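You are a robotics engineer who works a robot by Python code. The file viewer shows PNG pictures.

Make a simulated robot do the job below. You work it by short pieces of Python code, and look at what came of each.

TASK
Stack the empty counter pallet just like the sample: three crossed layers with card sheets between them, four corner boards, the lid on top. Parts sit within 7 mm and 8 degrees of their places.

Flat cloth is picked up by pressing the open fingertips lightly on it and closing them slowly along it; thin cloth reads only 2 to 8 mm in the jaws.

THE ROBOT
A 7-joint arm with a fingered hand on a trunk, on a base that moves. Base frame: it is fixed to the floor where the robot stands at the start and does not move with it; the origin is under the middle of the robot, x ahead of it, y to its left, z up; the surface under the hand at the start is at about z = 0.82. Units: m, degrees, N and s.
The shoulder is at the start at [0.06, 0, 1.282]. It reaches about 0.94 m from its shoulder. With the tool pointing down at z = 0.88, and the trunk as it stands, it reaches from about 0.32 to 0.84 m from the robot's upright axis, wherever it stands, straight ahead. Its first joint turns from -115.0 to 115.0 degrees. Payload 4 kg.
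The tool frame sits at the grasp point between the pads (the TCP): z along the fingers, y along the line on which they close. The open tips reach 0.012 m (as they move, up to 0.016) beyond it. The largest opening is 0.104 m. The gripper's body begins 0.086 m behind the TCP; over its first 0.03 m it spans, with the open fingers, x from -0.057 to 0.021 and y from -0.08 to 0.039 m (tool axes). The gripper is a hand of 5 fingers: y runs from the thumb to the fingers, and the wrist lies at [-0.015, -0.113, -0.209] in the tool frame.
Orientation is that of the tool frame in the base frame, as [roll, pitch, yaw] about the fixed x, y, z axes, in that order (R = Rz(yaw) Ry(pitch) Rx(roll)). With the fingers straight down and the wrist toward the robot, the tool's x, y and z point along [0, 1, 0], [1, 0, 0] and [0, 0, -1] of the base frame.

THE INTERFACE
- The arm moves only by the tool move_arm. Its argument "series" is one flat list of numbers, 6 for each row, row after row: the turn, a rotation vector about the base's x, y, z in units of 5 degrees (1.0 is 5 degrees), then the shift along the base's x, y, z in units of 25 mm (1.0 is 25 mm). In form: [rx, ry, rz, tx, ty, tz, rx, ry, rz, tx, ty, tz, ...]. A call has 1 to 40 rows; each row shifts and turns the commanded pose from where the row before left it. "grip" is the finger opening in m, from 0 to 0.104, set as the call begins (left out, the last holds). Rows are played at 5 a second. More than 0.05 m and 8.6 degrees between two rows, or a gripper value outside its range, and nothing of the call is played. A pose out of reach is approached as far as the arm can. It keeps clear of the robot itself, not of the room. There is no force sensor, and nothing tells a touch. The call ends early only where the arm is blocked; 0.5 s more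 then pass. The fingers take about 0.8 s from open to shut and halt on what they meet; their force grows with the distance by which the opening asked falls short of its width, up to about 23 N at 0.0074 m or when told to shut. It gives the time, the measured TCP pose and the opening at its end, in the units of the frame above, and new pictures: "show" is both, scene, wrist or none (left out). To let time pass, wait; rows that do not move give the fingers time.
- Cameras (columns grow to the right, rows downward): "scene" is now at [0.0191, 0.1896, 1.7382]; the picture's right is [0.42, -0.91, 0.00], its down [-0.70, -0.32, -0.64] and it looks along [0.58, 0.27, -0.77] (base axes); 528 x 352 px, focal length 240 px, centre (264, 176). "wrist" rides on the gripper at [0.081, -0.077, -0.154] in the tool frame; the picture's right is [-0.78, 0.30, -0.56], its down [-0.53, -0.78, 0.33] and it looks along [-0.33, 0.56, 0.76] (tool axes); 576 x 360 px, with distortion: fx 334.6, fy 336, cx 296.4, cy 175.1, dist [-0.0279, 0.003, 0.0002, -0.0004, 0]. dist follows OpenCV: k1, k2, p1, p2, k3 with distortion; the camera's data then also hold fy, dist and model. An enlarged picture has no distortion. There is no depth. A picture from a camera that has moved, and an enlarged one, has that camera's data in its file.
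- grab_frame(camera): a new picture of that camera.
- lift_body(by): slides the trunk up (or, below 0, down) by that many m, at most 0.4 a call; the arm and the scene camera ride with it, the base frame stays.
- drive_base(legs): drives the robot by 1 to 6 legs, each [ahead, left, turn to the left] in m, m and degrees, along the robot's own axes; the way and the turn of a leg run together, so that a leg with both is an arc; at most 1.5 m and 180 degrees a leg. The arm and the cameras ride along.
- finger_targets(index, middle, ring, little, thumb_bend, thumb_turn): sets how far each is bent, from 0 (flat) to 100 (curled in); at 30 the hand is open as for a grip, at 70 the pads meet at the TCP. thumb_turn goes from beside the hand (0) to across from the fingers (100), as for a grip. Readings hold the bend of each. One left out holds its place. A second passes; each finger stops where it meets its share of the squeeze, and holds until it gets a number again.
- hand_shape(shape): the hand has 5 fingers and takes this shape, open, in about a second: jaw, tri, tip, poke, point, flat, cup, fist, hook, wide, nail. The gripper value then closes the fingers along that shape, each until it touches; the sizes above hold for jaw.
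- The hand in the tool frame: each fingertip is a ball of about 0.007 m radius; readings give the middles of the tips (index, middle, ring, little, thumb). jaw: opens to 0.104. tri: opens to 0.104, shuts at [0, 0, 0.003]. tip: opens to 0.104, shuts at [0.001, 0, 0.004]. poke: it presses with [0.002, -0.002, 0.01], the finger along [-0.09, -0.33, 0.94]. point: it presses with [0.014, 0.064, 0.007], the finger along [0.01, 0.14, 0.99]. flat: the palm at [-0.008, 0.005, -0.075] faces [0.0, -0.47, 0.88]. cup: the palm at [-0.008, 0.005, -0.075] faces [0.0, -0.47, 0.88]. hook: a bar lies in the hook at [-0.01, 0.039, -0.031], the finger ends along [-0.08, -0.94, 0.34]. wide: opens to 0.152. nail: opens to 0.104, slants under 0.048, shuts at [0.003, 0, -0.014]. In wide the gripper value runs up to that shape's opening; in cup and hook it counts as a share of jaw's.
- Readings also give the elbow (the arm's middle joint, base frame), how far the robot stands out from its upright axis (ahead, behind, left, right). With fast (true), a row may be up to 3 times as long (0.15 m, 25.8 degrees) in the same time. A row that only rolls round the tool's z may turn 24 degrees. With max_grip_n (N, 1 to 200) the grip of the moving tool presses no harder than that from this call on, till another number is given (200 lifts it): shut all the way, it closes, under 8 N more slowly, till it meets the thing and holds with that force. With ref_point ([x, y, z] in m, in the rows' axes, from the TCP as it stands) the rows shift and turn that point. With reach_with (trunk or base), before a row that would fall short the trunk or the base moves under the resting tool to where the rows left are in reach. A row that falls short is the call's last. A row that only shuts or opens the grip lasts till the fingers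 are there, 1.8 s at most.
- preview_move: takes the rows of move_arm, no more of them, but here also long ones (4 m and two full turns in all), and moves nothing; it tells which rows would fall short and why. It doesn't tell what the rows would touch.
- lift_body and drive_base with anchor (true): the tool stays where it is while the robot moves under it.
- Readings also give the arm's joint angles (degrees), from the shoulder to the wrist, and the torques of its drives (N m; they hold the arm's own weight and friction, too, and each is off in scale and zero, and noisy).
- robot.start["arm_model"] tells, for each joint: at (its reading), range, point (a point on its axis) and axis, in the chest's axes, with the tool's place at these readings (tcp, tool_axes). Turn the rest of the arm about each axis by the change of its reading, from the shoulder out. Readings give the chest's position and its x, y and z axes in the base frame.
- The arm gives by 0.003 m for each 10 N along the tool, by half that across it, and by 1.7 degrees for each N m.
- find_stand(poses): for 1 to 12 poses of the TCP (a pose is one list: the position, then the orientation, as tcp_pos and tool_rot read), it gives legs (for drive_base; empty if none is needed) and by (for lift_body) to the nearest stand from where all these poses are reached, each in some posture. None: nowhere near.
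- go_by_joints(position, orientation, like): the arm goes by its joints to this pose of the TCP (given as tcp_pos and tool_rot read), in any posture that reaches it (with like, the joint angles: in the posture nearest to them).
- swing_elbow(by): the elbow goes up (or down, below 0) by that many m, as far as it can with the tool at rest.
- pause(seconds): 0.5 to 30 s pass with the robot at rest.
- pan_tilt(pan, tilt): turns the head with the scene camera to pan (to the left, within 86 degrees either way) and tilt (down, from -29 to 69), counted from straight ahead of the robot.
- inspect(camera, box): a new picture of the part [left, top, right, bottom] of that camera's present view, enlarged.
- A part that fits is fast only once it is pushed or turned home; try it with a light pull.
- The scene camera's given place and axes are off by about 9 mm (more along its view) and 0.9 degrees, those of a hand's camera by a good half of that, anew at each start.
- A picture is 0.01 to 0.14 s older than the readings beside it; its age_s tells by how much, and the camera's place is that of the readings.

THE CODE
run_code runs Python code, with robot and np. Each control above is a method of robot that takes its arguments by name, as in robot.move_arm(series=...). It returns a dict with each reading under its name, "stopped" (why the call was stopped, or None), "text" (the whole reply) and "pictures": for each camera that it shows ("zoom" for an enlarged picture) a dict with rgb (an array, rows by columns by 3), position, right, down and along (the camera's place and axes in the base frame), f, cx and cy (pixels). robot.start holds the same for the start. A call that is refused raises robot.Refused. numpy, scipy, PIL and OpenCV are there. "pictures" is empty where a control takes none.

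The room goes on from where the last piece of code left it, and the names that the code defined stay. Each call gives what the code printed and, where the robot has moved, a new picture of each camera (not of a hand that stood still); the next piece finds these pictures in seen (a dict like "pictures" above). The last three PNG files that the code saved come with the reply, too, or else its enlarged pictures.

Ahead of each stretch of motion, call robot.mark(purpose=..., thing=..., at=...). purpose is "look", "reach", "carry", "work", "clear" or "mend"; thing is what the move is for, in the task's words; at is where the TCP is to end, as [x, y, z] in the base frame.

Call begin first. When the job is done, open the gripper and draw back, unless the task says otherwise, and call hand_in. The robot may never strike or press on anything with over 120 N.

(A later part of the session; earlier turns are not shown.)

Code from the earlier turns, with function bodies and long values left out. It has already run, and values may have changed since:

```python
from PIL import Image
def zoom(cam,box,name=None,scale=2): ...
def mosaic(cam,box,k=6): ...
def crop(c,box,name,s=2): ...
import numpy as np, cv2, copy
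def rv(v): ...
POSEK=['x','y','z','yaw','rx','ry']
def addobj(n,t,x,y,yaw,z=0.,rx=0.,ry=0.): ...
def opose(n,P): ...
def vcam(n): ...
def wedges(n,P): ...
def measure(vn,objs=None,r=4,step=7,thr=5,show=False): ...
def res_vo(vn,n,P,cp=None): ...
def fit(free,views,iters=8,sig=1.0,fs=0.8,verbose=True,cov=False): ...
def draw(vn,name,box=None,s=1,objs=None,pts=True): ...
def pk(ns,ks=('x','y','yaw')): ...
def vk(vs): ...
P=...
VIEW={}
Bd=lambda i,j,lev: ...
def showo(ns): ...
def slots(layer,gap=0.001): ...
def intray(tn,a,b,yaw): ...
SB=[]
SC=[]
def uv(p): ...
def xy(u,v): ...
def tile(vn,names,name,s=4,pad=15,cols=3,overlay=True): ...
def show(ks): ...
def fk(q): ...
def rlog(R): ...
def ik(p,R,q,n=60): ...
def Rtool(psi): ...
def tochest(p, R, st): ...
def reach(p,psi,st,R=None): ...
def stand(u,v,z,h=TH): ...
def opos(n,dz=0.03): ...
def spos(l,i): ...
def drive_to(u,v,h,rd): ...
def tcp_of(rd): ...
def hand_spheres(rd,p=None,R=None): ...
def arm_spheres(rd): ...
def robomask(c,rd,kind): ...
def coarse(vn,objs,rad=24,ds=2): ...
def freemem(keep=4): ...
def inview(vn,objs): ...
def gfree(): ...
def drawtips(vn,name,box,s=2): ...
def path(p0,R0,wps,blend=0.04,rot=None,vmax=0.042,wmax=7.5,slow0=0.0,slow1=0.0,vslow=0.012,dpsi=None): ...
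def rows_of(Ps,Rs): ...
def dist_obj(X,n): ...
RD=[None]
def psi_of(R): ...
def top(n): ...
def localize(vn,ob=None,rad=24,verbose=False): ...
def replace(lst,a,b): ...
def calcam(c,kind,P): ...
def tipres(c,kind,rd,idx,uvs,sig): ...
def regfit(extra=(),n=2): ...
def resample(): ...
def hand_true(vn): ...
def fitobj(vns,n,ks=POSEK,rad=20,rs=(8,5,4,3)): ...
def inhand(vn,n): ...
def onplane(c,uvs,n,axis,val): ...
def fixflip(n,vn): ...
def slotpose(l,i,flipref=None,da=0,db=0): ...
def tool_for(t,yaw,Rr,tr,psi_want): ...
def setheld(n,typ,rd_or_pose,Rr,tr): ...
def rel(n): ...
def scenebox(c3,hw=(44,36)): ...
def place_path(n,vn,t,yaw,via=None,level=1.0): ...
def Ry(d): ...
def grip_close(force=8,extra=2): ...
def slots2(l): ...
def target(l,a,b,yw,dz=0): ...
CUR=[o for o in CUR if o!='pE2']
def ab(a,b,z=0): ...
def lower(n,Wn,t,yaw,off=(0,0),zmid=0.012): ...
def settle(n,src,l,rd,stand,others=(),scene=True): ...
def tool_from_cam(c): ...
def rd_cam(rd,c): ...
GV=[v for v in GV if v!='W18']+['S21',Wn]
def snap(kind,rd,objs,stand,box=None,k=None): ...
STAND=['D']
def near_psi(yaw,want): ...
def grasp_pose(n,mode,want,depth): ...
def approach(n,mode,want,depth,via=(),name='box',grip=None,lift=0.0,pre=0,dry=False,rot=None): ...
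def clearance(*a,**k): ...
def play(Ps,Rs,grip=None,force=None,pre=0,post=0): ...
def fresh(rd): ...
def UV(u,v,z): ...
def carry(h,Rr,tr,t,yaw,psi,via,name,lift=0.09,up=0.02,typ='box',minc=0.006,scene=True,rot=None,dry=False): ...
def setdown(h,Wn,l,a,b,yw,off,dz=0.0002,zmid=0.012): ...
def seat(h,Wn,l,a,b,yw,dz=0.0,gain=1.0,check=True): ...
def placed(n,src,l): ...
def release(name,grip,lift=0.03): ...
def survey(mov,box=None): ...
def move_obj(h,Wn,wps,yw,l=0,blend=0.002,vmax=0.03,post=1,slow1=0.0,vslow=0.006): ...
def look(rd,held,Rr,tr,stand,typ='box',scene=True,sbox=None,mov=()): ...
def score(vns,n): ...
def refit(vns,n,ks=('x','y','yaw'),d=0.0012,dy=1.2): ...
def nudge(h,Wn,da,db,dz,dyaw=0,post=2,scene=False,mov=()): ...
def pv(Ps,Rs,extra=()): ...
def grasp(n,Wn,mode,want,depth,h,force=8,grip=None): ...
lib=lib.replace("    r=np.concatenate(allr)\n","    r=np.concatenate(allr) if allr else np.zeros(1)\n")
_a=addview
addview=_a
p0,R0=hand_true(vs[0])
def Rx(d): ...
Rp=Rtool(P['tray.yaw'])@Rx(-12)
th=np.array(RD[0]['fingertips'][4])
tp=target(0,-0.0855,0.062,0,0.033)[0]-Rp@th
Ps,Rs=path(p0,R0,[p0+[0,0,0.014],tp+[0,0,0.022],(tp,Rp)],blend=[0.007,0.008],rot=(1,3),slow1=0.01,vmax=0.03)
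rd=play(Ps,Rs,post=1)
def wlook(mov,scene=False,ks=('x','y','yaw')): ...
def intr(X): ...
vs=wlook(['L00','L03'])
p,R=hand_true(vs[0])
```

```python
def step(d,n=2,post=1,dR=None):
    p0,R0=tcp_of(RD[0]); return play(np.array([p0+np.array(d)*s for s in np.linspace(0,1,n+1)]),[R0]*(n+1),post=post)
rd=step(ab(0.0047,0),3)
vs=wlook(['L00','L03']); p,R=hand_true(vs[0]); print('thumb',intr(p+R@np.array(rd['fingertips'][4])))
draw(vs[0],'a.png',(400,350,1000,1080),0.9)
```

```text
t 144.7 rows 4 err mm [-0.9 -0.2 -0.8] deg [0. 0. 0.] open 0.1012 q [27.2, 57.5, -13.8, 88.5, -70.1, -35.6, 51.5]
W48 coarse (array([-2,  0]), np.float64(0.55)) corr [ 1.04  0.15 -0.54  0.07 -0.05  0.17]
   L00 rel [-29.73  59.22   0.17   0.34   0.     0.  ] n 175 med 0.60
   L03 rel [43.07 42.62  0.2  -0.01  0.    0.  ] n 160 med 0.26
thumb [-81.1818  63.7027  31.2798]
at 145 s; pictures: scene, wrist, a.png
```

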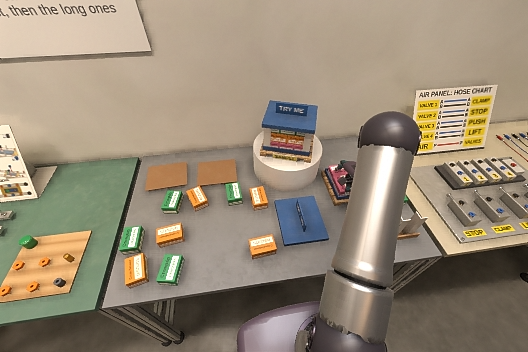

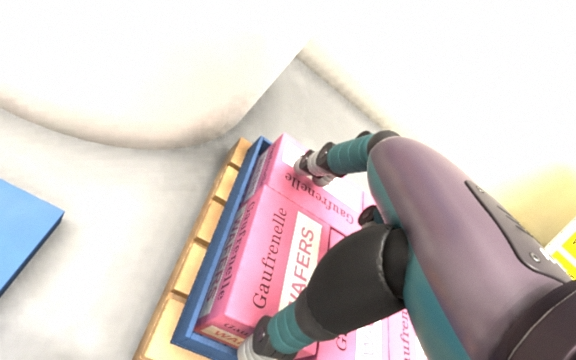

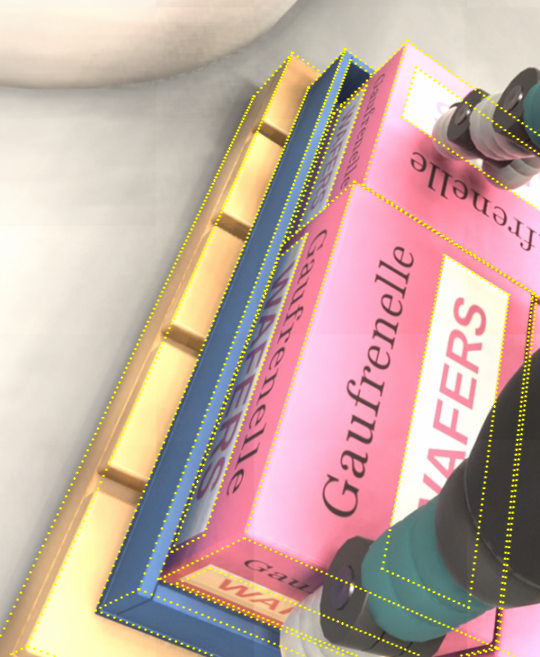

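```python
rd=step(ab(0.0007,0),1,post=2)
p0,R0=tcp_of(rd)
def sheet_grasp(n): return np.array([P[n+'.x'],P[n+'.y'],P['zt']+P[n+'.z']+0.001]),Rtool(P[n+'.yaw'])
ts,Rt=sheet_grasp('s2'); tg=ts+Rt@np.array([0.005,0,0])+[0,0,0.035]
Ps,Rs=path(p0,R0,[p0+ab(-0.005,0,0.004),p0+ab(-0.012,0,0.06),UV(0.60,0.20,0.95),UV(0.68,0.42,0.95),tg+[0,0,0.06],(tg,Rt)],blend=[0.003,0.025,0.08,0.08,0.04],rot=(2,4))
print(len(Ps),clearance(Ps[3:],Rs[3:],rd)); pv(Ps,Rs,[0,0,0,0,0,-1.9])
robot.mark(purpose='reach',thing='card sheet',at=[float(x) for x in ts-[0,0,0.013]])
rd=play(Ps,Rs)
rd=robot.hand_shape(shape='wide'); RD[0]=rd; print(rd['text'])
Sn=survey(['L00','L01','L02','L03','L04'])
draw(Sn,'b.png',(400,180,900,520),2.2)
Wn=snap('wrist',rd,CUR,'D'); VIEW[Wn]['objs']=inview(Wn,CUR); localize(Wn,[o for o in VIEW[Wn]['objs'] if o not in SB+SC]); draw(Wn,'a.png',s=0.8)
```

```text
t 145.4 rows 3 err mm [ 1.   0.3 -1. ] deg [0. 0. 0.] open 0.1027 q [27.2, 57.7, -13.8, 88.2, -70.2, -35.6, 51.7]
23 [('s2', (0.022, 19)), ('L00', (0.037, 0)), ('ped', (0.041, 3)), ('gB', (0.052, 19))]
every row is in reach

t 150.7 rows 22 err mm [-1.1  1.4  2.6] deg [ 0.19  0.06 -0.13] open 0.1012 q [-21.0, 80.2, -5.3, 35.4, -15.7, 30.5, 33.6]
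t: 151.6
tcp_pos: [0.6968, 0.7424, 0.8696]
tool_rot: [179.9, -0.2, 106.7]
gripper_width: 0.1502
shape: wide
bend: [14.0, 17.0, 18.0, 14.0, 0.0, 100.0]
fingertips: [[0.0061, 0.0817, -0.013], [-0.0119, 0.0819, -0.0118], [-0.0284, 0.0771, -0.0125], [-0.0465, 0.069, -0.0289], [-0.0001, -0.0831, -0.0139]]
joint angles: [-21.0, 80.2, -5.2, 35.4, -15.7, 30.5, 33.6]
joint torques: [0.51, -35.51, -2.37, -7.02, -0.34, -0.4, -0.17]
elbow: [0.3298, 0.513, 1.2318]
trunk travel left (down, up): [-0.752, 0.238]
robot x, y, heading: [0.0008, 0.283, 16.8]
stands out: [0.895, 0.276, 0.277, 0.276]
chest position: [0.0043, 0.2841, 1.1713]
chest axes: [[0.9552, 0.2958, -0.0024], [-0.2958, 0.9552, -0.0015], [0.0019, 0.0021, 1.0]]
head pan, tilt: [-9.9, 47.9]
S49 coarse (array([0, 0]), np.float64(0.79)) corr [-0.41  0.11  0.05 -0.01  0.02 -0.01]
L00 coarse None n 88 med 0.21 [0.6657, 0.1871, 0.031, 17.16, 0.0, 0.0]
   L00 rel [-27.69  59.2    0.17   0.2 ] was [-29.73  59.22   0.17   0.34]
L01 coarse None n 67 med 0.20 [0.6806, 0.13, 0.031, 16.6417, 0.0, 0.0]
   L01 rel [-30.13   0.25   0.18  -0.32] was [-29.7    0.4    0.18  -0.2 ]
L02 coarse None n 66 med 0.13 [0.6979, 0.0746, 0.031, 16.8488, 0.0, 0.0]
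   L02 rel [-29.77 -57.78   0.2   -0.11] was [-30.01 -57.75   0.2   -0.18]
L03 coarse None n 73 med 0.12 [0.7397, 0.1926, 0.031, 107.0725, 0.0, 0.0]
   L03 rel [44.66 42.89  0.2   0.11] was [43.07 42.62  0.2  -0.01]
L04 coarse None n 52 med 0.07 [0.7635, 0.1083, 0.031, -72.8406, 0.0, 0.0]
   L04 rel [ 42.81 -44.71   0.2    0.2 ] was [ 42.61 -44.29   0.2   -0.06]
W50 coarse (array([2, 9]), np.float64(0.89)) corr [-0.8  -1.47 -0.26  0.11  0.16 -0.03]
at 152 s; pictures: scene, wrist, b.png, a.png
```

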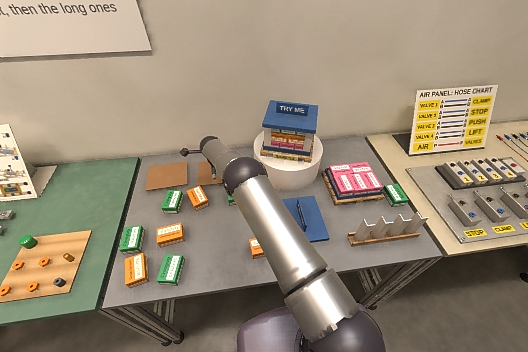

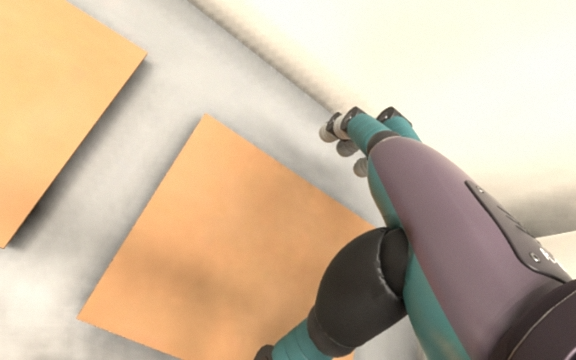

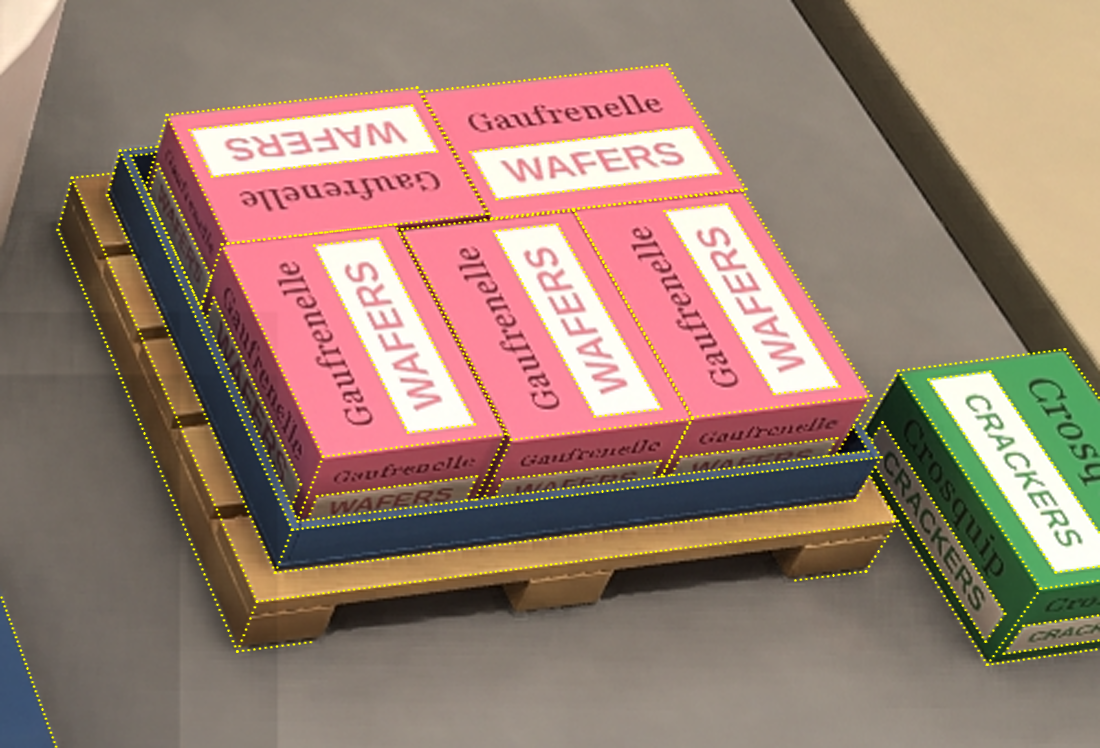

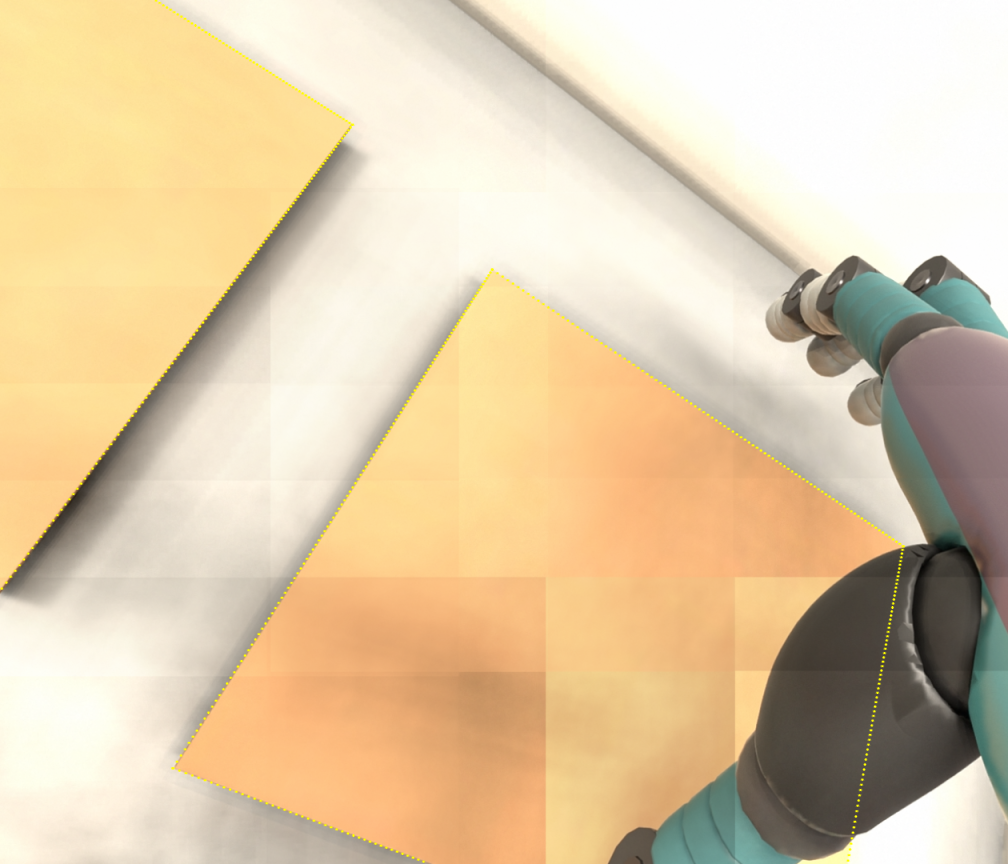

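```python
rd=robot.finger_targets(ring=13,middle=16); RD[0]=rd; print(rd['bend'],rd['fingertips'])
Wn=snap('wrist',rd,CUR,'D'); VIEW[Wn]['objs']=inview(Wn,CUR); localize(Wn,[o for o in VIEW[Wn]['objs'] if o not in SB+SC])
GV.append(Wn); VIEW[Wn]['objs']=[o for o in VIEW[Wn]['objs'] if o in ('s1','s2','gB','oA','gA')]
fit(pk(['s1','s2'],('x','y','z','yaw'))+['sa','sb']+vk([Wn]),GV,iters=3); show(['sa','sb']+vk([Wn])); showo(['s1','s2'])
p,R=hand_true(Wn); print(p,psi_of(R)); print('sheet in tool',inhand(Wn,'s2')[1])
crop(VIEW['S1']['cam'],(230,400,900,640),'a.png',2.2)
```

```text
[14.0, 20.0, 21.0, 1.0, 0.0, 100.0] [[0.0058, 0.0817, -0.014], [-0.011, 0.0762, -0.0046], [-0.03, 0.0731, -0.0073], [-0.0455, 0.0761, -0.0361], [0.0009, -0.0842, -0.0148]]
W51 coarse (array([2, 9]), np.float64(0.89)) corr [-0.73 -1.37 -0.26  0.12  0.14 -0.03]
fit n 784 med|r| 0.10 out>2: 0.00
{'sa': 0.1443, 'sb': 0.174, 'W51.v0': -0.0003, 'W51.v1': -0.0014, 'W51.v2': -0.0006, 'W51.v3': 0.0907, 'W51.v4': 0.0687, 'W51.v5': -0.0265}
s1 [0.6442, 0.9516, 0.0118, 20.4973, 0.0, 0.0]
s2 [0.6991, 0.7361, 0.0118, 16.7284, 0.0, 0.0]
[0.6965 0.7432 0.8695] 16.534056571142543
sheet in tool [-0.0077  0.0005  0.0383]
at 153 s; pictures: scene, wrist, a.png
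```

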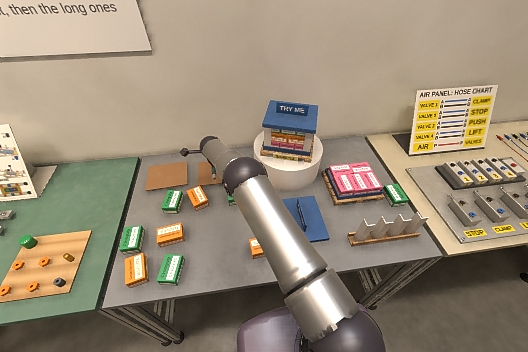

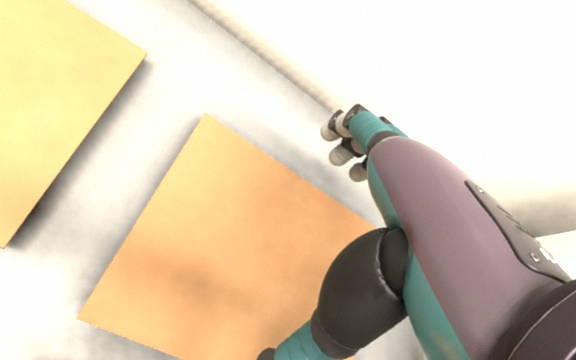

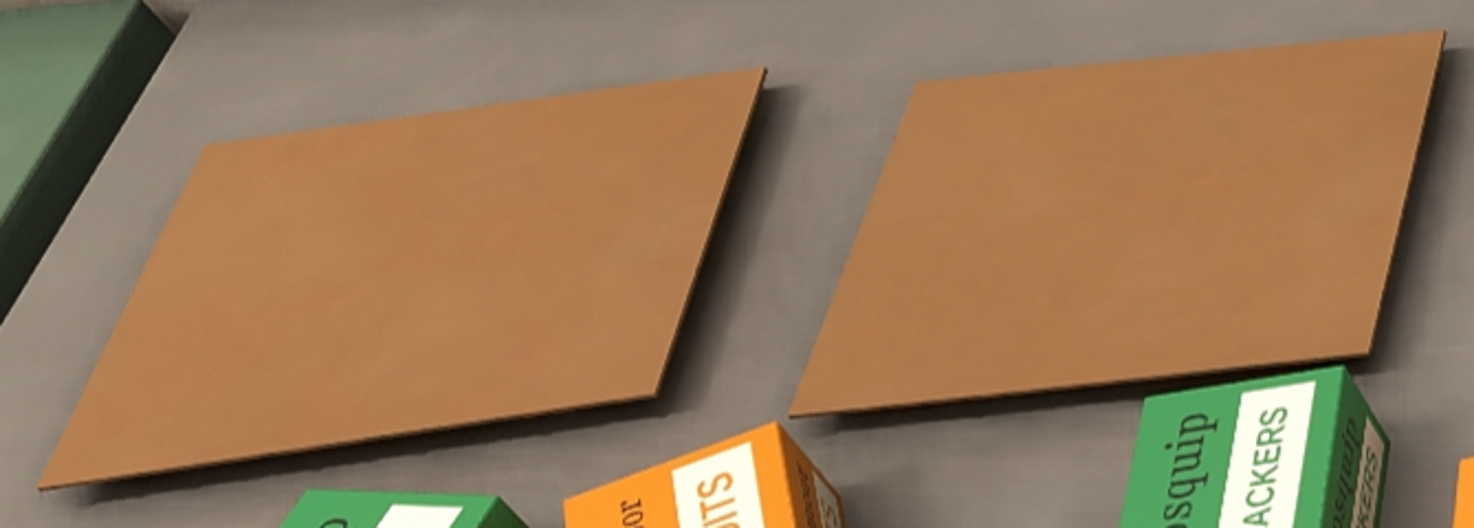

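```python
p0,R0=hand_true(Wn); ts,_=sheet_grasp('s2'); Rt=Rtool(P['s2.yaw']+6); Rs2=Rtool(P['s2.yaw'])
tS=ts+Rs2@np.array([0.006,0.0017,0])-[0,0,0.012]
rd=play(*path(p0,R0,[(tS+[0,0,0.016],Rt)],slow1=0.03,vslow=0.007),grip=0.152,post=2); print(rd['bend'],rd['fingertips'])
def tips_in(vn,n):
    p,R=hand_true(vn); Ro,to=opose(n,P); return np.round(((np.array(VIEW[vn]['rd']['fingertips'])@R.T+p-to)@Ro)*1000,1)
Wn=snap('wrist',rd,CUR,'D'); VIEW[Wn]['objs']=inview(Wn,CUR); localize(Wn,[o for o in VIEW[Wn]['objs'] if o not in SB+SC])
print(tips_in(Wn,'s2')); draw(Wn,'a.png',s=0.8)
```

```text
t 155.0 rows 8 err mm [ 0.2 -0.5 -1.3] deg [-0.04  0.09  0.17] open 0.1518 q [-18.1, 84.7, -0.3, 32.2, -15.4, 27.6, 24.0]
[14.0, 16.0, 13.0, 0.0, 0.0, 100.0] [[0.0058, 0.0817, -0.014], [-0.0111, 0.083, -0.0129], [-0.0276, 0.0833, -0.0171], [-0.0464, 0.0773, -0.0384], [0.0009, -0.0842, -0.0148]]
W52 coarse (array([7, 6]), np.float64(0.89)) corr [-1.04 -0.88 -0.51  0.03  0.02 -0.  ]
[[ 82.6  19.7  18.1]
 [ 85.7   3.1  17. ]
 [ 87.8 -13.3  21.2]
 [ 83.8 -32.6  42.5]
 [-81.8  -2.9  18.8]]
at 155 s; pictures: scene, wrist, a.png
```

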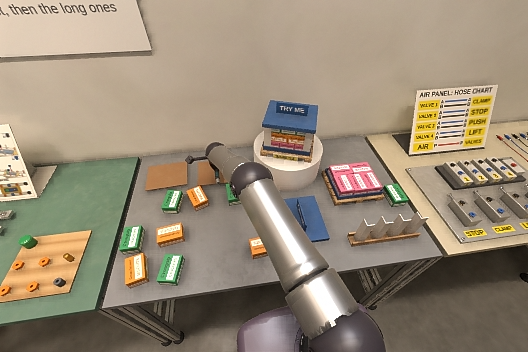

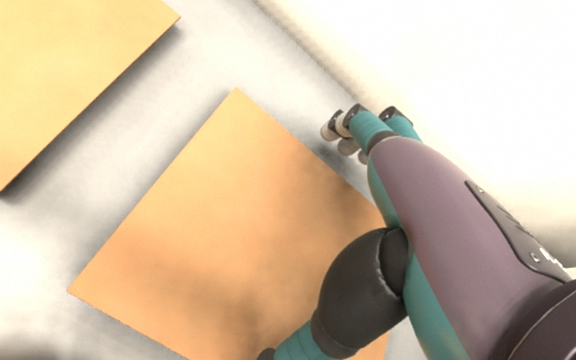

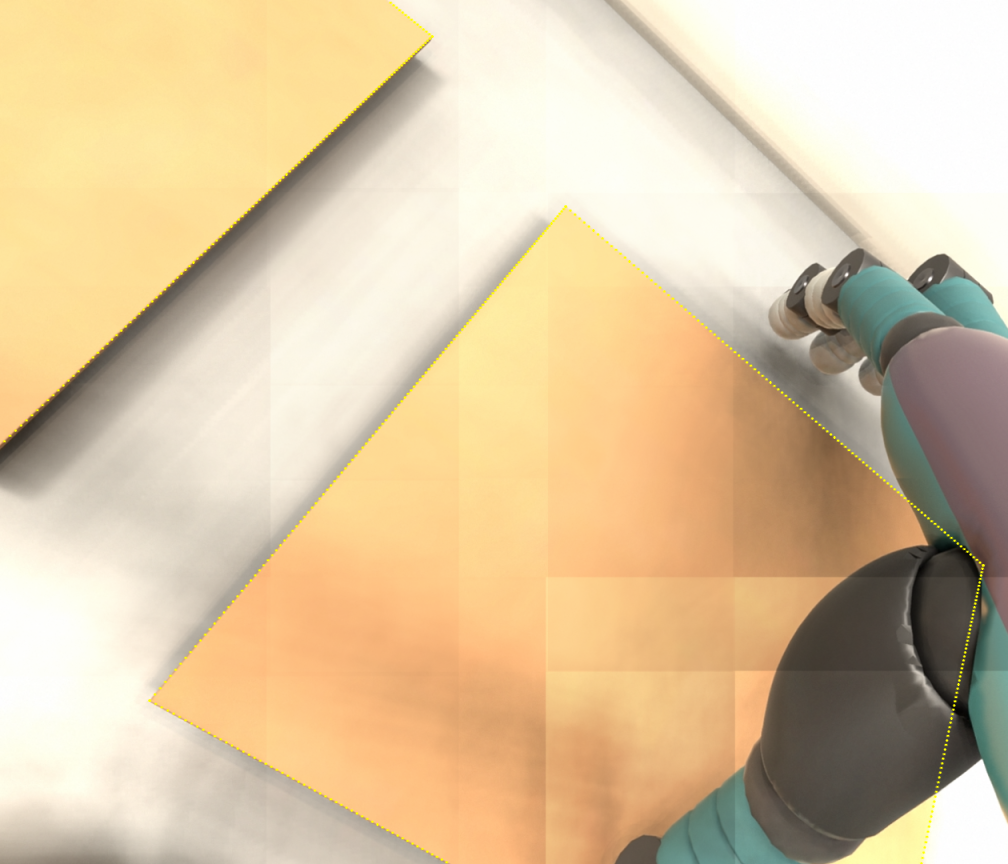

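```python
p0,R0=hand_true(Wn); tS=ts+Rs2@np.array([0.004,0.0006,0])-[0,0,0.0118]
Ps,Rs=path(p0,R0,[np.r_[tS[:2],p0[2]-0.006],(tS,Rs2)],blend=0.002,rot=(0,1),slow1=0.03,vslow=0.006)
rd=play(Ps,Rs,post=1)
def wloc(h=None):
    rd=RD[0]; Wn=snap('wrist',rd,CUR+([h] if h else []),STAND[0]); VIEW[Wn]['objs']=inview(Wn,CUR)+([h] if h else []); localize(Wn,[o for o in VIEW[Wn]['objs'] if o not in SB+SC+[h]]); return Wn
Wn=wloc(); print(tips_in(Wn,'s2')); draw(Wn,'a.png',s=0.7)
```

```text
t 156.2 rows 4 err mm [ 1.  -0.1  0.3] deg [-0.15  0.16  0.37] open 0.1518 q [-20.4, 87.0, -5.4, 30.0, -15.6, 29.4, 33.3]
W53 coarse (array([ 9, -4]), np.float64(0.74)) corr [-1.75  0.33  1.77 -0.09 -0.09 -0.03]
[[ 82.9   9.8   0.8]
 [ 84.2  -7.1  -0.3]
 [ 84.6 -23.6   3.9]
 [ 78.8 -42.4  25.3]
 [-83.    4.3   2.8]]
at 156 s; pictures: scene, wrist, a.png
```

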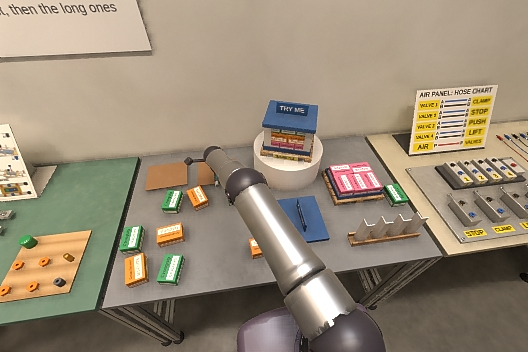

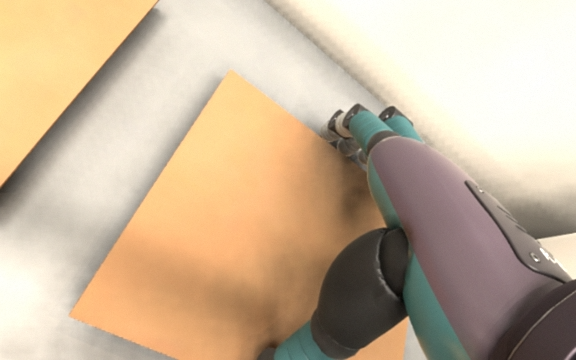

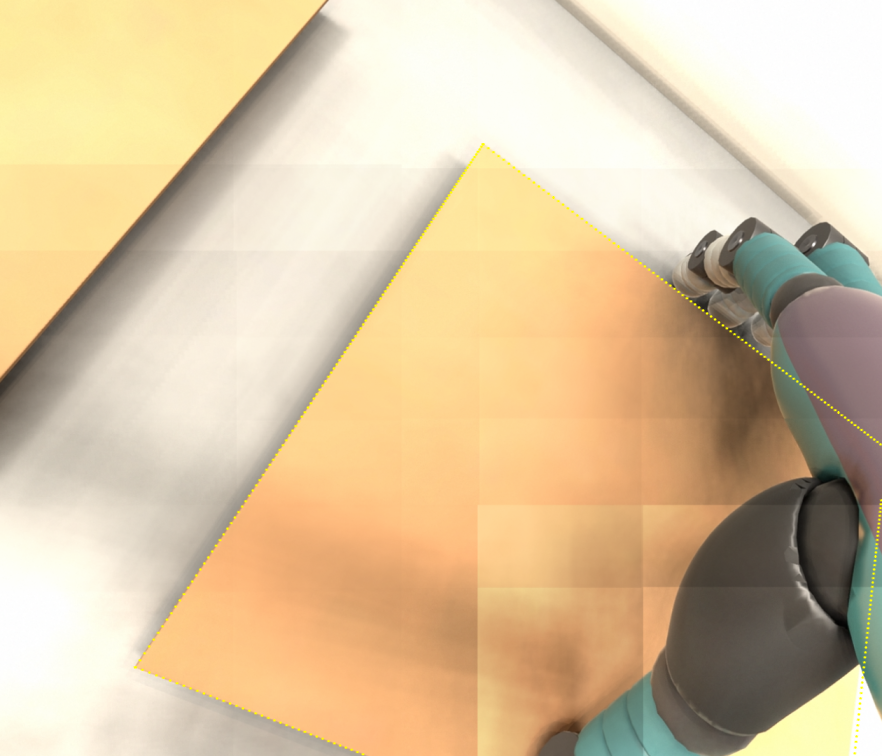

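```python
def inview(vn,objs):
    c=vcam(vn); out=[]
    for n in objs:
        E=wedges(n,P); X=np.vstack([E[:,0]*(1-s)+E[:,1]*s for s in (0,0.25,0.5,0.75)]); X=X[((X-c.pos)@c.R[2])>0.02]
        if len(X)==0: continue
        U=c.proj(X)
        if ((U>0)&(U<np.array(c.rgb.shape[1::-1]))).all(1).any(): out.append(n)
    return out
rd=grip_close(6,extra=3); print(rd['bend'],rd['fingertips'])
addobj('hs','sheet',P['s2.x'],P['s2.y'],P['s2.yaw'],P['s2.z']); CUR.remove('s2')
Wn=wloc('hs'); fitobj(Wn,'hs',('x','y','yaw'),rad=30); print(tips_in(Wn,'hs')); print(inhand(Wn,'hs'))
draw(Wn,'a.png',s=0.7); zoom('wrist',[300,100,396,160],'b.png',1)
```

```text
closed t 157.8 open 0.1424 tips [[0.0062, 0.0816, -0.0129], [-0.0112, 0.0719, -0.0009], [0.0001, -0.0825, -0.0151]]
[15.0, 23.0, 17.0, 34.0, 0.0, 100.0] [[0.0062, 0.0816, -0.0129], [-0.0112, 0.0719, -0.0009], [-0.0275, 0.0777, -0.0126], [-0.0426, 0.0547, -0.0184], [0.0001, -0.0825, -0.0151]]
W54 coarse (array([-12,  24]), np.float64(1.0)) corr [-0.44 -0.39 -0.37  0.02 -0.04  0.01]
hs coarse (array([-1, -1]), np.float64(0.61)) n 48 med 0.09 [0.699, 0.7361, 0.0118, 15.997, 0.0, 0.0]
[[ 84.8  12.1   7.1]
 [ 75.6  -5.5  -5. ]
 [ 81.5 -21.6   6.9]
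 [ 58.7 -37.1  12.4]
 [-79.2   3.    6.9]]
(array([[-0.0186,  0.9998, -0.003 ],
       [ 0.9997,  0.0187,  0.0152],
       [ 0.0152, -0.0027, -0.9999]]), array([-0.0043, -0.0035, -0.007 ]))
at 158 s; pictures: scene, wrist, a.png, b.png
```

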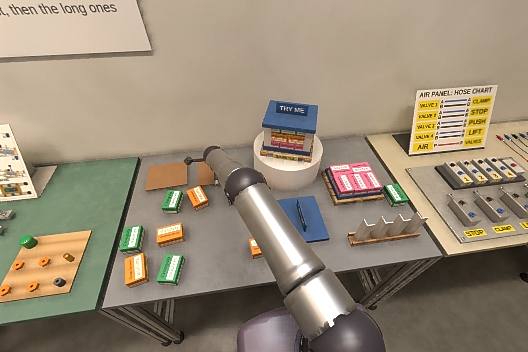

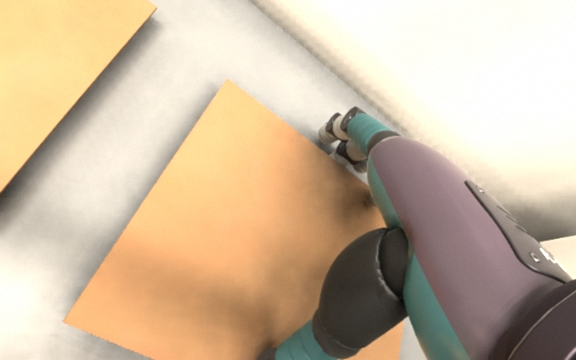

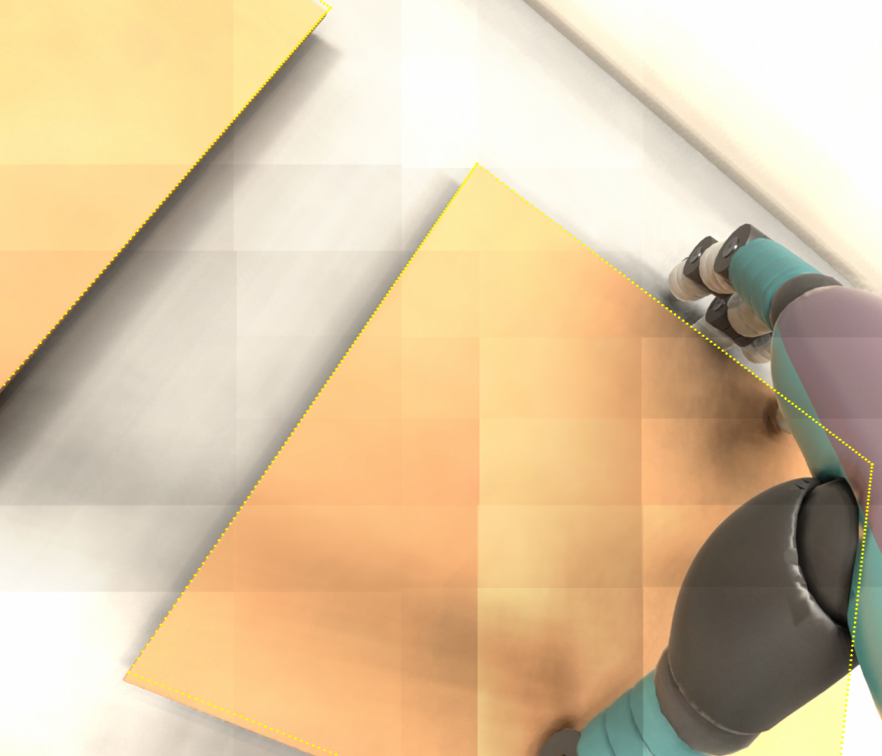

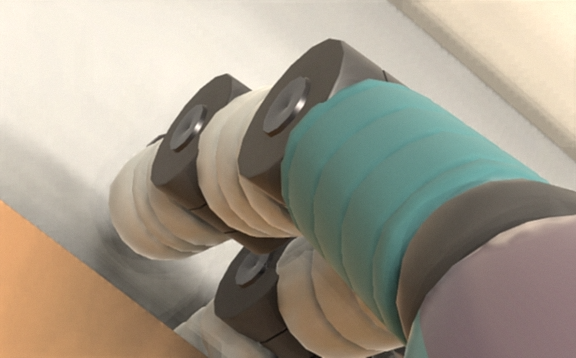

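```python
print(rd['tcp_pos'],rd['joint torques'],tS)
rd=robot.pause(seconds=0.8); RD[0]=rd; print(rd['tcp_pos'],rd['gripper_width'],rd['bend'],rd['fingertips'],rd['joint torques'])
Wn=wloc('hs'); print(hand_true(Wn)[0]); fitobj(Wn,'hs',('x','y','z','yaw','rx','ry'),rad=30); print(tips_in(Wn,'hs'))
draw(Wn,'a.png',s=0.7)
Sg=mosaic('scene',[150,130,238,200],6); Image.fromarray(Sg.rgb).resize((1056,840),Image.BICUBIC).save('b.png')
```

```text
[0.7027, 0.7396, 0.824] [0.17, -27.34, -1.4, -3.36, 0.02, 0.54, -0.16] [0.6986 0.7401 0.8204]
[0.6999, 0.7401, 0.8239] 0.1415 [19.0, 24.0, 17.0, 20.0, 0.0, 100.0] [[0.0054, 0.0778, -0.0092], [-0.0113, 0.0707, -0.0022], [-0.0275, 0.0777, -0.0126], [-0.0434, 0.0643, -0.0251], [0.0021, -0.0799, -0.0122]] [0.54, -26.59, -0.8, -4.58, 0.18, 0.34, -0.23]
W55 coarse (array([-17,  13]), np.float64(1.0)) corr [ 0.24  0.21  0.2  -0.08  0.04  0.05]
[0.7    0.7411 0.8231]
hs coarse (array([ 14, -19]), np.float64(0.6)) n 43 med 0.05 [0.7046, 0.7376, 0.0121, 15.6468, 0.1158, -0.1458]
[[ 74.1  12.    1.3]
 [ 67.4  -4.9  -5.7]
 [ 74.8 -20.9   4.8]
 [ 61.7 -37.1  17.3]
 [-83.5   4.7   3.3]]
at 159 s; pictures: scene, wrist, a.png, b.png
```

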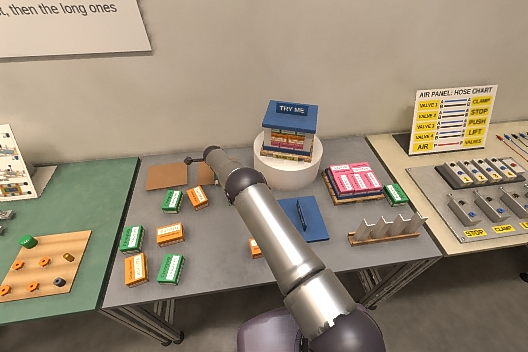

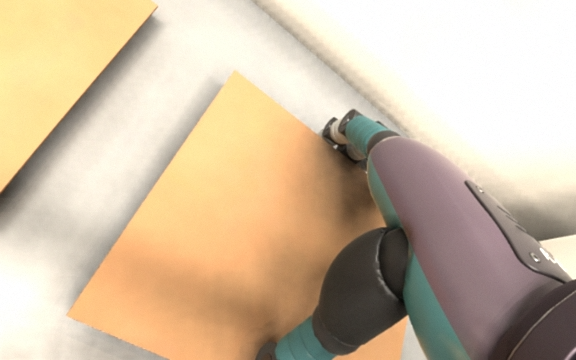

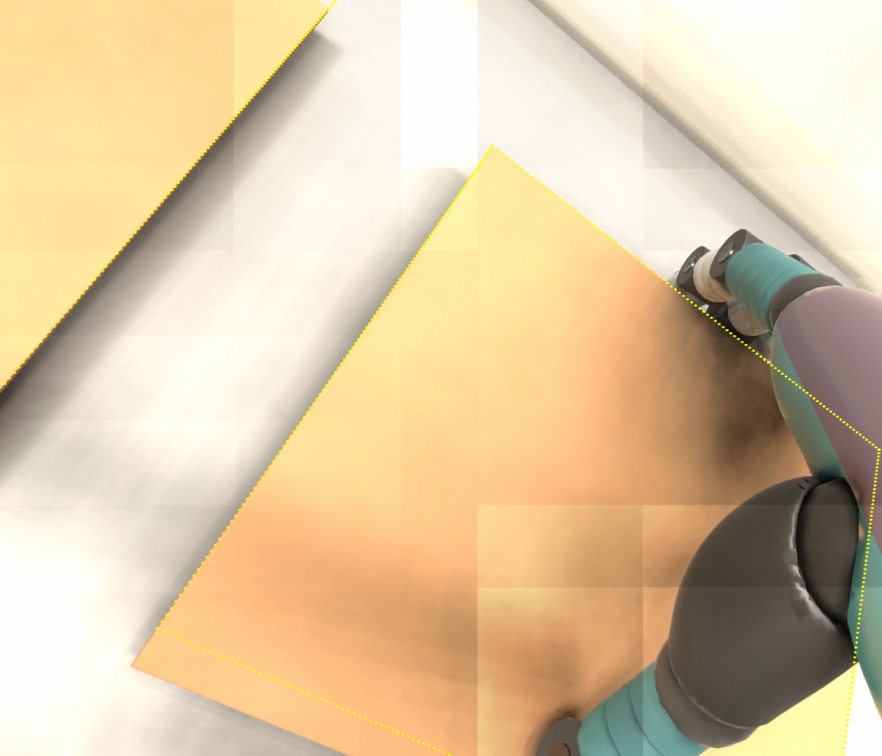

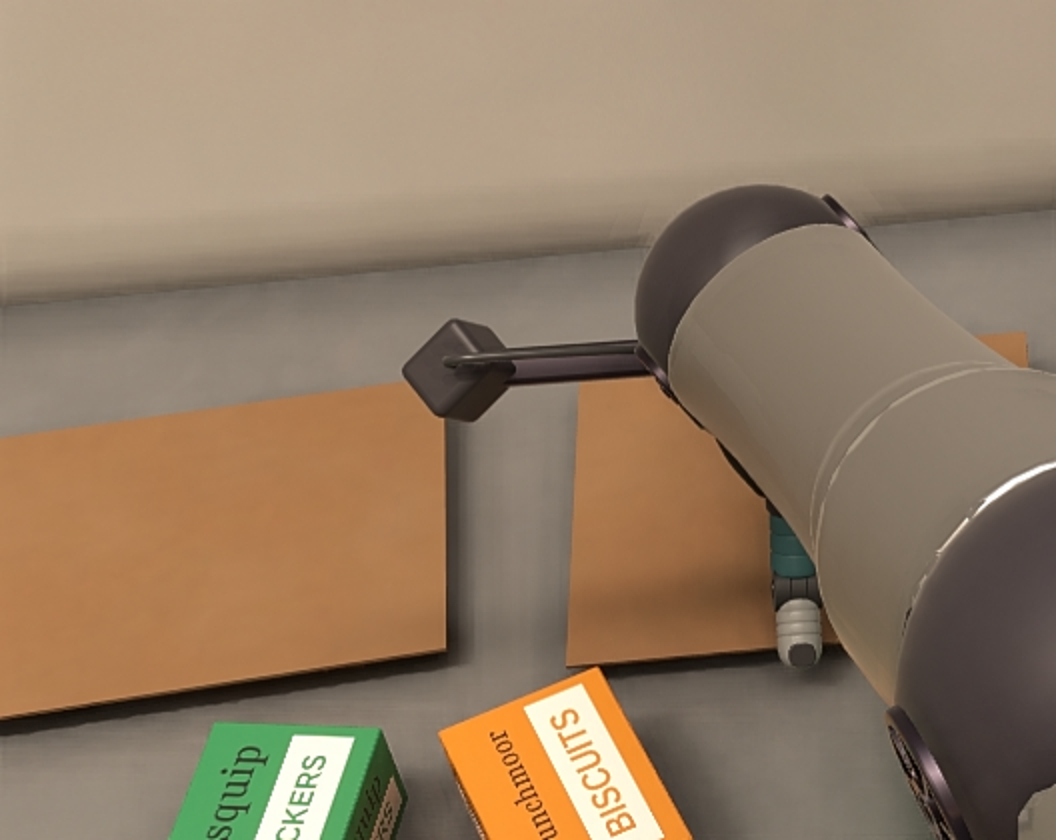

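```python
def fit_sheet(vn,n,corners=None,rs=(10,6,4,3),extra=()):
    keys=pk([n],POSEK)
    if corners:
        VIEW[vn]['obs'].pop(n,None)
        VIEW[vn]['pts']=[(n,(lambda i,j:(lambda P:(i*P['sa']/2,j*P['sb']/2,P['st'])))(i,j),uv) for (i,j),uv in corners]
        fit(pk([n],('x','y','z','yaw')),[vn],iters=5,fs=20,verbose=False)
    for r_ in rs:
        for v in [vn]+list(extra): measure(v,[n],r=r_ if v[0]=='W' else 3,thr=4)
        cv=fit(keys,[vn]+list(extra),iters=4,fs=max(0.8,r_/3),verbose=False,cov=True); VIEW[vn]['pts']=[]
    r_=res_vo(vn,n,P); print(n,len(r_),np.median(np.abs(r_)).round(2),[round(float(P[k]),4) for k in keys],'sd',[round(float(cv[k]),4) for k in keys])
fit_sheet(Wn,'hs',[((1,1),(703,209)),((-1,1),(189,950))])
print(tips_in(Wn,'hs')); draw(Wn,'a.png',s=0.7); zoom('wrist',[300,100,396,160],'b.png',1.0 and 1)
```

```text
hs 50 0.05 [0.6982, 0.7358, 0.0089, 15.8214, 2.7172, -8.5766] sd [0.0008, 0.0004, 0.0107, 0.2621, 3.4607, 11.0271]
[[ 80.5  11.8  -8. ]
 [ 72.8  -5.1 -13.8]
 [ 81.6 -21.1  -4.5]
 [ 70.6 -37.2   9.9]
 [-74.9   5.1  18.2]]
at 159 s; pictures: a.png, b.png
```

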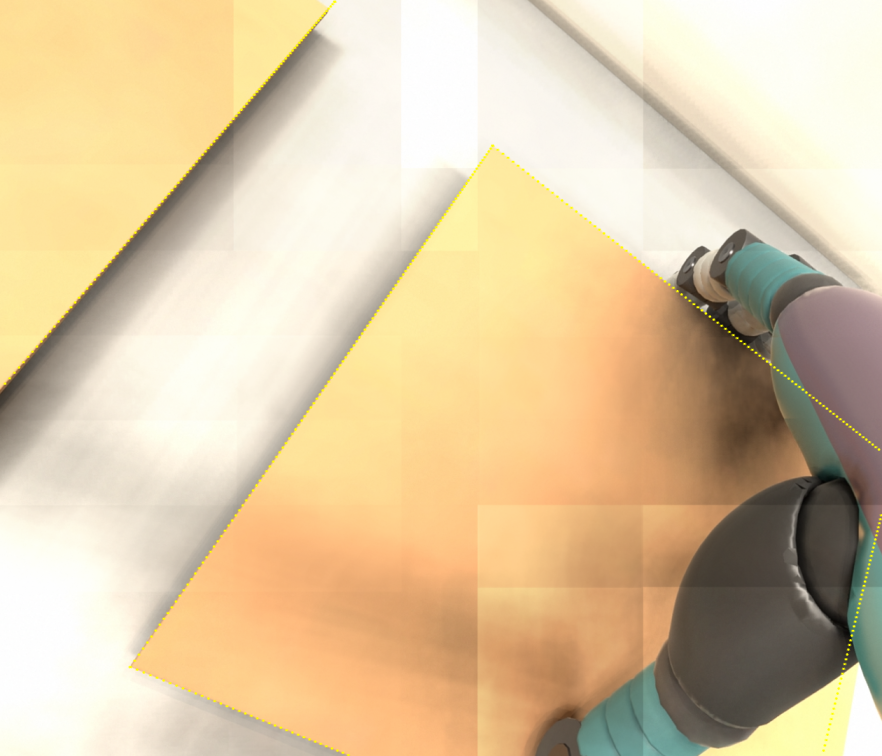

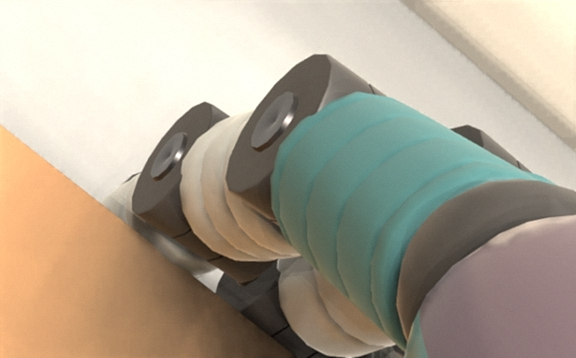

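```python
Sn=snap('scene',rd,CUR+['hs'],'D',[130,110,320,230]); VIEW[Sn]['objs']=inview(Sn,CUR)+['hs']; localize(Sn,[o for o in VIEW[Sn]['objs'] if o not in SB+SC+['hs']])
addobj('hs','sheet',0.699,0.736,16,0.0118)
VIEW[Sn]['pts']=[('hs',lambda P:(-P['sa']/2,P['sb']/2,P['st']),((20+566/12)*6,(20+665/12)*6)),('hs',lambda P:(P['sa']/2,-P['sb']/2,P['st']),((20+1026/12)*6,(20+332/12)*6))]
VIEW[Wn]['obs'].pop('hs',None); VIEW[Wn]['pts']=[('hs',lambda P:(P['sa']/2,P['sb']/2,P['st']),(703,209)),('hs',lambda P:(-P['sa']/2,P['sb']/2,P['st']),(189,950))]
fit(pk(['hs'],POSEK),[Wn,Sn],iters=6,fs=20); VIEW[Sn]['pts']=[]; VIEW[Wn]['pts']=[]
fit_sheet(Wn,'hs',extra=[Sn]); print(tips_in(Wn,'hs')); Ro,to=opose('hs',P)
print('corner heights',[(round((Ro@np.array([i*0.072,j*0.087,0])+to)[2]-P['zt'],4)) for i,j in ((-1,1),(-1,-1),(1,1),(1,-1))])
draw(Sn,'a.png',(300,200,700,520),2.5)
```

```text
S56 coarse (array([0, 0]), np.float64(0.89)) corr [ 0.02 -0.36  0.39 -0.04  0.01 -0.01]
fit n 8 med|r| 0.12 out>2: 0.00
hs 51 0.17 [0.6982, 0.7359, 0.0156, 15.7061, 0.6442, -3.0558] sd [0.0001, 0.0001, 0.0007, 0.0767, 0.4642, 0.3808]
[[ 80.4  11.9  -6.2]
 [ 73.4  -5.  -12.9]
 [ 81.3 -21.   -2.9]
 [ 68.8 -37.2  10.2]
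 [-76.9   4.8   3.9]]
corner heights [np.float64(0.0113), np.float64(0.012), np.float64(0.0192), np.float64(0.0198)]
at 159 s; pictures: a.png
```

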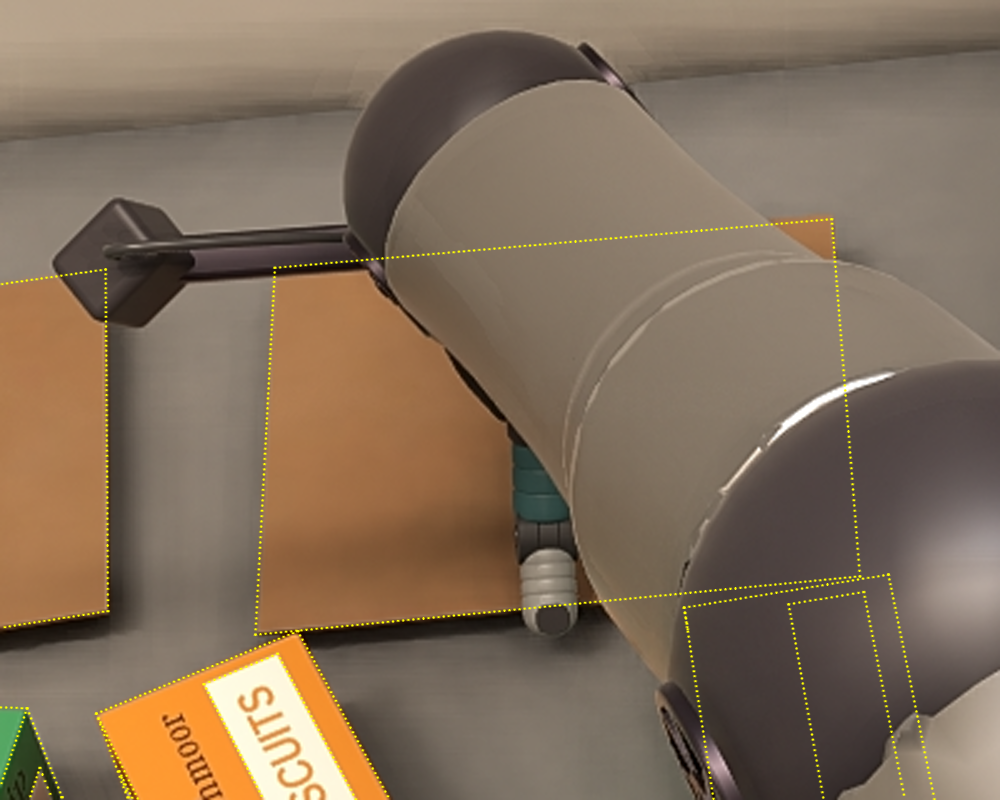

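```python
robot.mark(purpose='mend',thing='card sheet',at=[float(x) for x in tS])
rd=robot.move_arm(series=[0.]*12,grip=0.152); RD[0]=rd; print(rd['tcp_pos'],rd['fingertips'])
addobj('s2b','sheet',P['hs.x'],P['hs.y'],P['hs.yaw'],P['s2.z']); CUR.append('s2b')
def sheet_look(n,ks=('x','y','yaw'),sbox=[130,110,320,230]):
    rd=RD[0]; fx=[o for o in CUR if o not in SB+SC+[n]]; ob=list(dict.fromkeys(CUR+[n]))
    Wn=snap('wrist',rd,ob,STAND[0]); VIEW[Wn]['objs']=inview(Wn,ob)
    Sn=snap('scene',rd,ob,STAND[0],sbox); VIEW[Sn]['objs']=inview(Sn,ob); localize(Sn,inview(Sn,fx))
    wf=inview(Wn,fx)
    for r_ in (14,9,6,4,3):
        measure(Wn,wf+[n],r=r_,thr=4); measure(Sn,[n],r=max(2,r_//3)); fit(pk([n],ks)+vk([Wn]),[Wn,Sn],iters=3,fs=max(0.8,r_/3),verbose=False)
    r_=np.r_[res_vo(Wn,n,P),res_vo(Sn,n,P)]; print(n,len(r_),'med',np.median(np.abs(r_)).round(2),'out',np.mean(np.abs(r_)>1.5).round(2),[round(float(P[n+'.'+k]),4) for k in POSEK],'corr',np.round([P[k]*(1000 if i<3 else 1) for i,k in enumerate(vk([Wn]))],2))
    freemem(); return Wn,Sn
Wn,Sn=sheet_look('s2b'); print(tips_in(Wn,'s2b')); draw(Wn,'a.png',s=0.6)
```

```text
[0.6994, 0.741, 0.8216] [[0.0057, 0.0798, -0.012], [-0.0107, 0.0761, -0.0064], [-0.0282, 0.0839, -0.0159], [-0.0425, 0.0674, -0.0263], [-0.0001, -0.0803, -0.0148]]
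S58 coarse (array([0, 0]), np.float64(0.89)) corr [ 0.01 -0.32  0.34 -0.03  0.   -0.01]
s2b 53 med 0.14 out 0.08 [0.6983, 0.7353, 0.0118, 15.5346, 0.0, 0.0] corr [ 0.56 -0.19  0.31  0.    0.08  0.  ]
[[ 82.6  12.1   3.5]
 [ 79.3  -4.4  -2.1]
 [ 87.5 -21.6   7.5]
 [ 71.3 -36.3  17.9]
 [-77.3   2.4   5.8]]
at 164 s; pictures: scene, wrist, a.png
```

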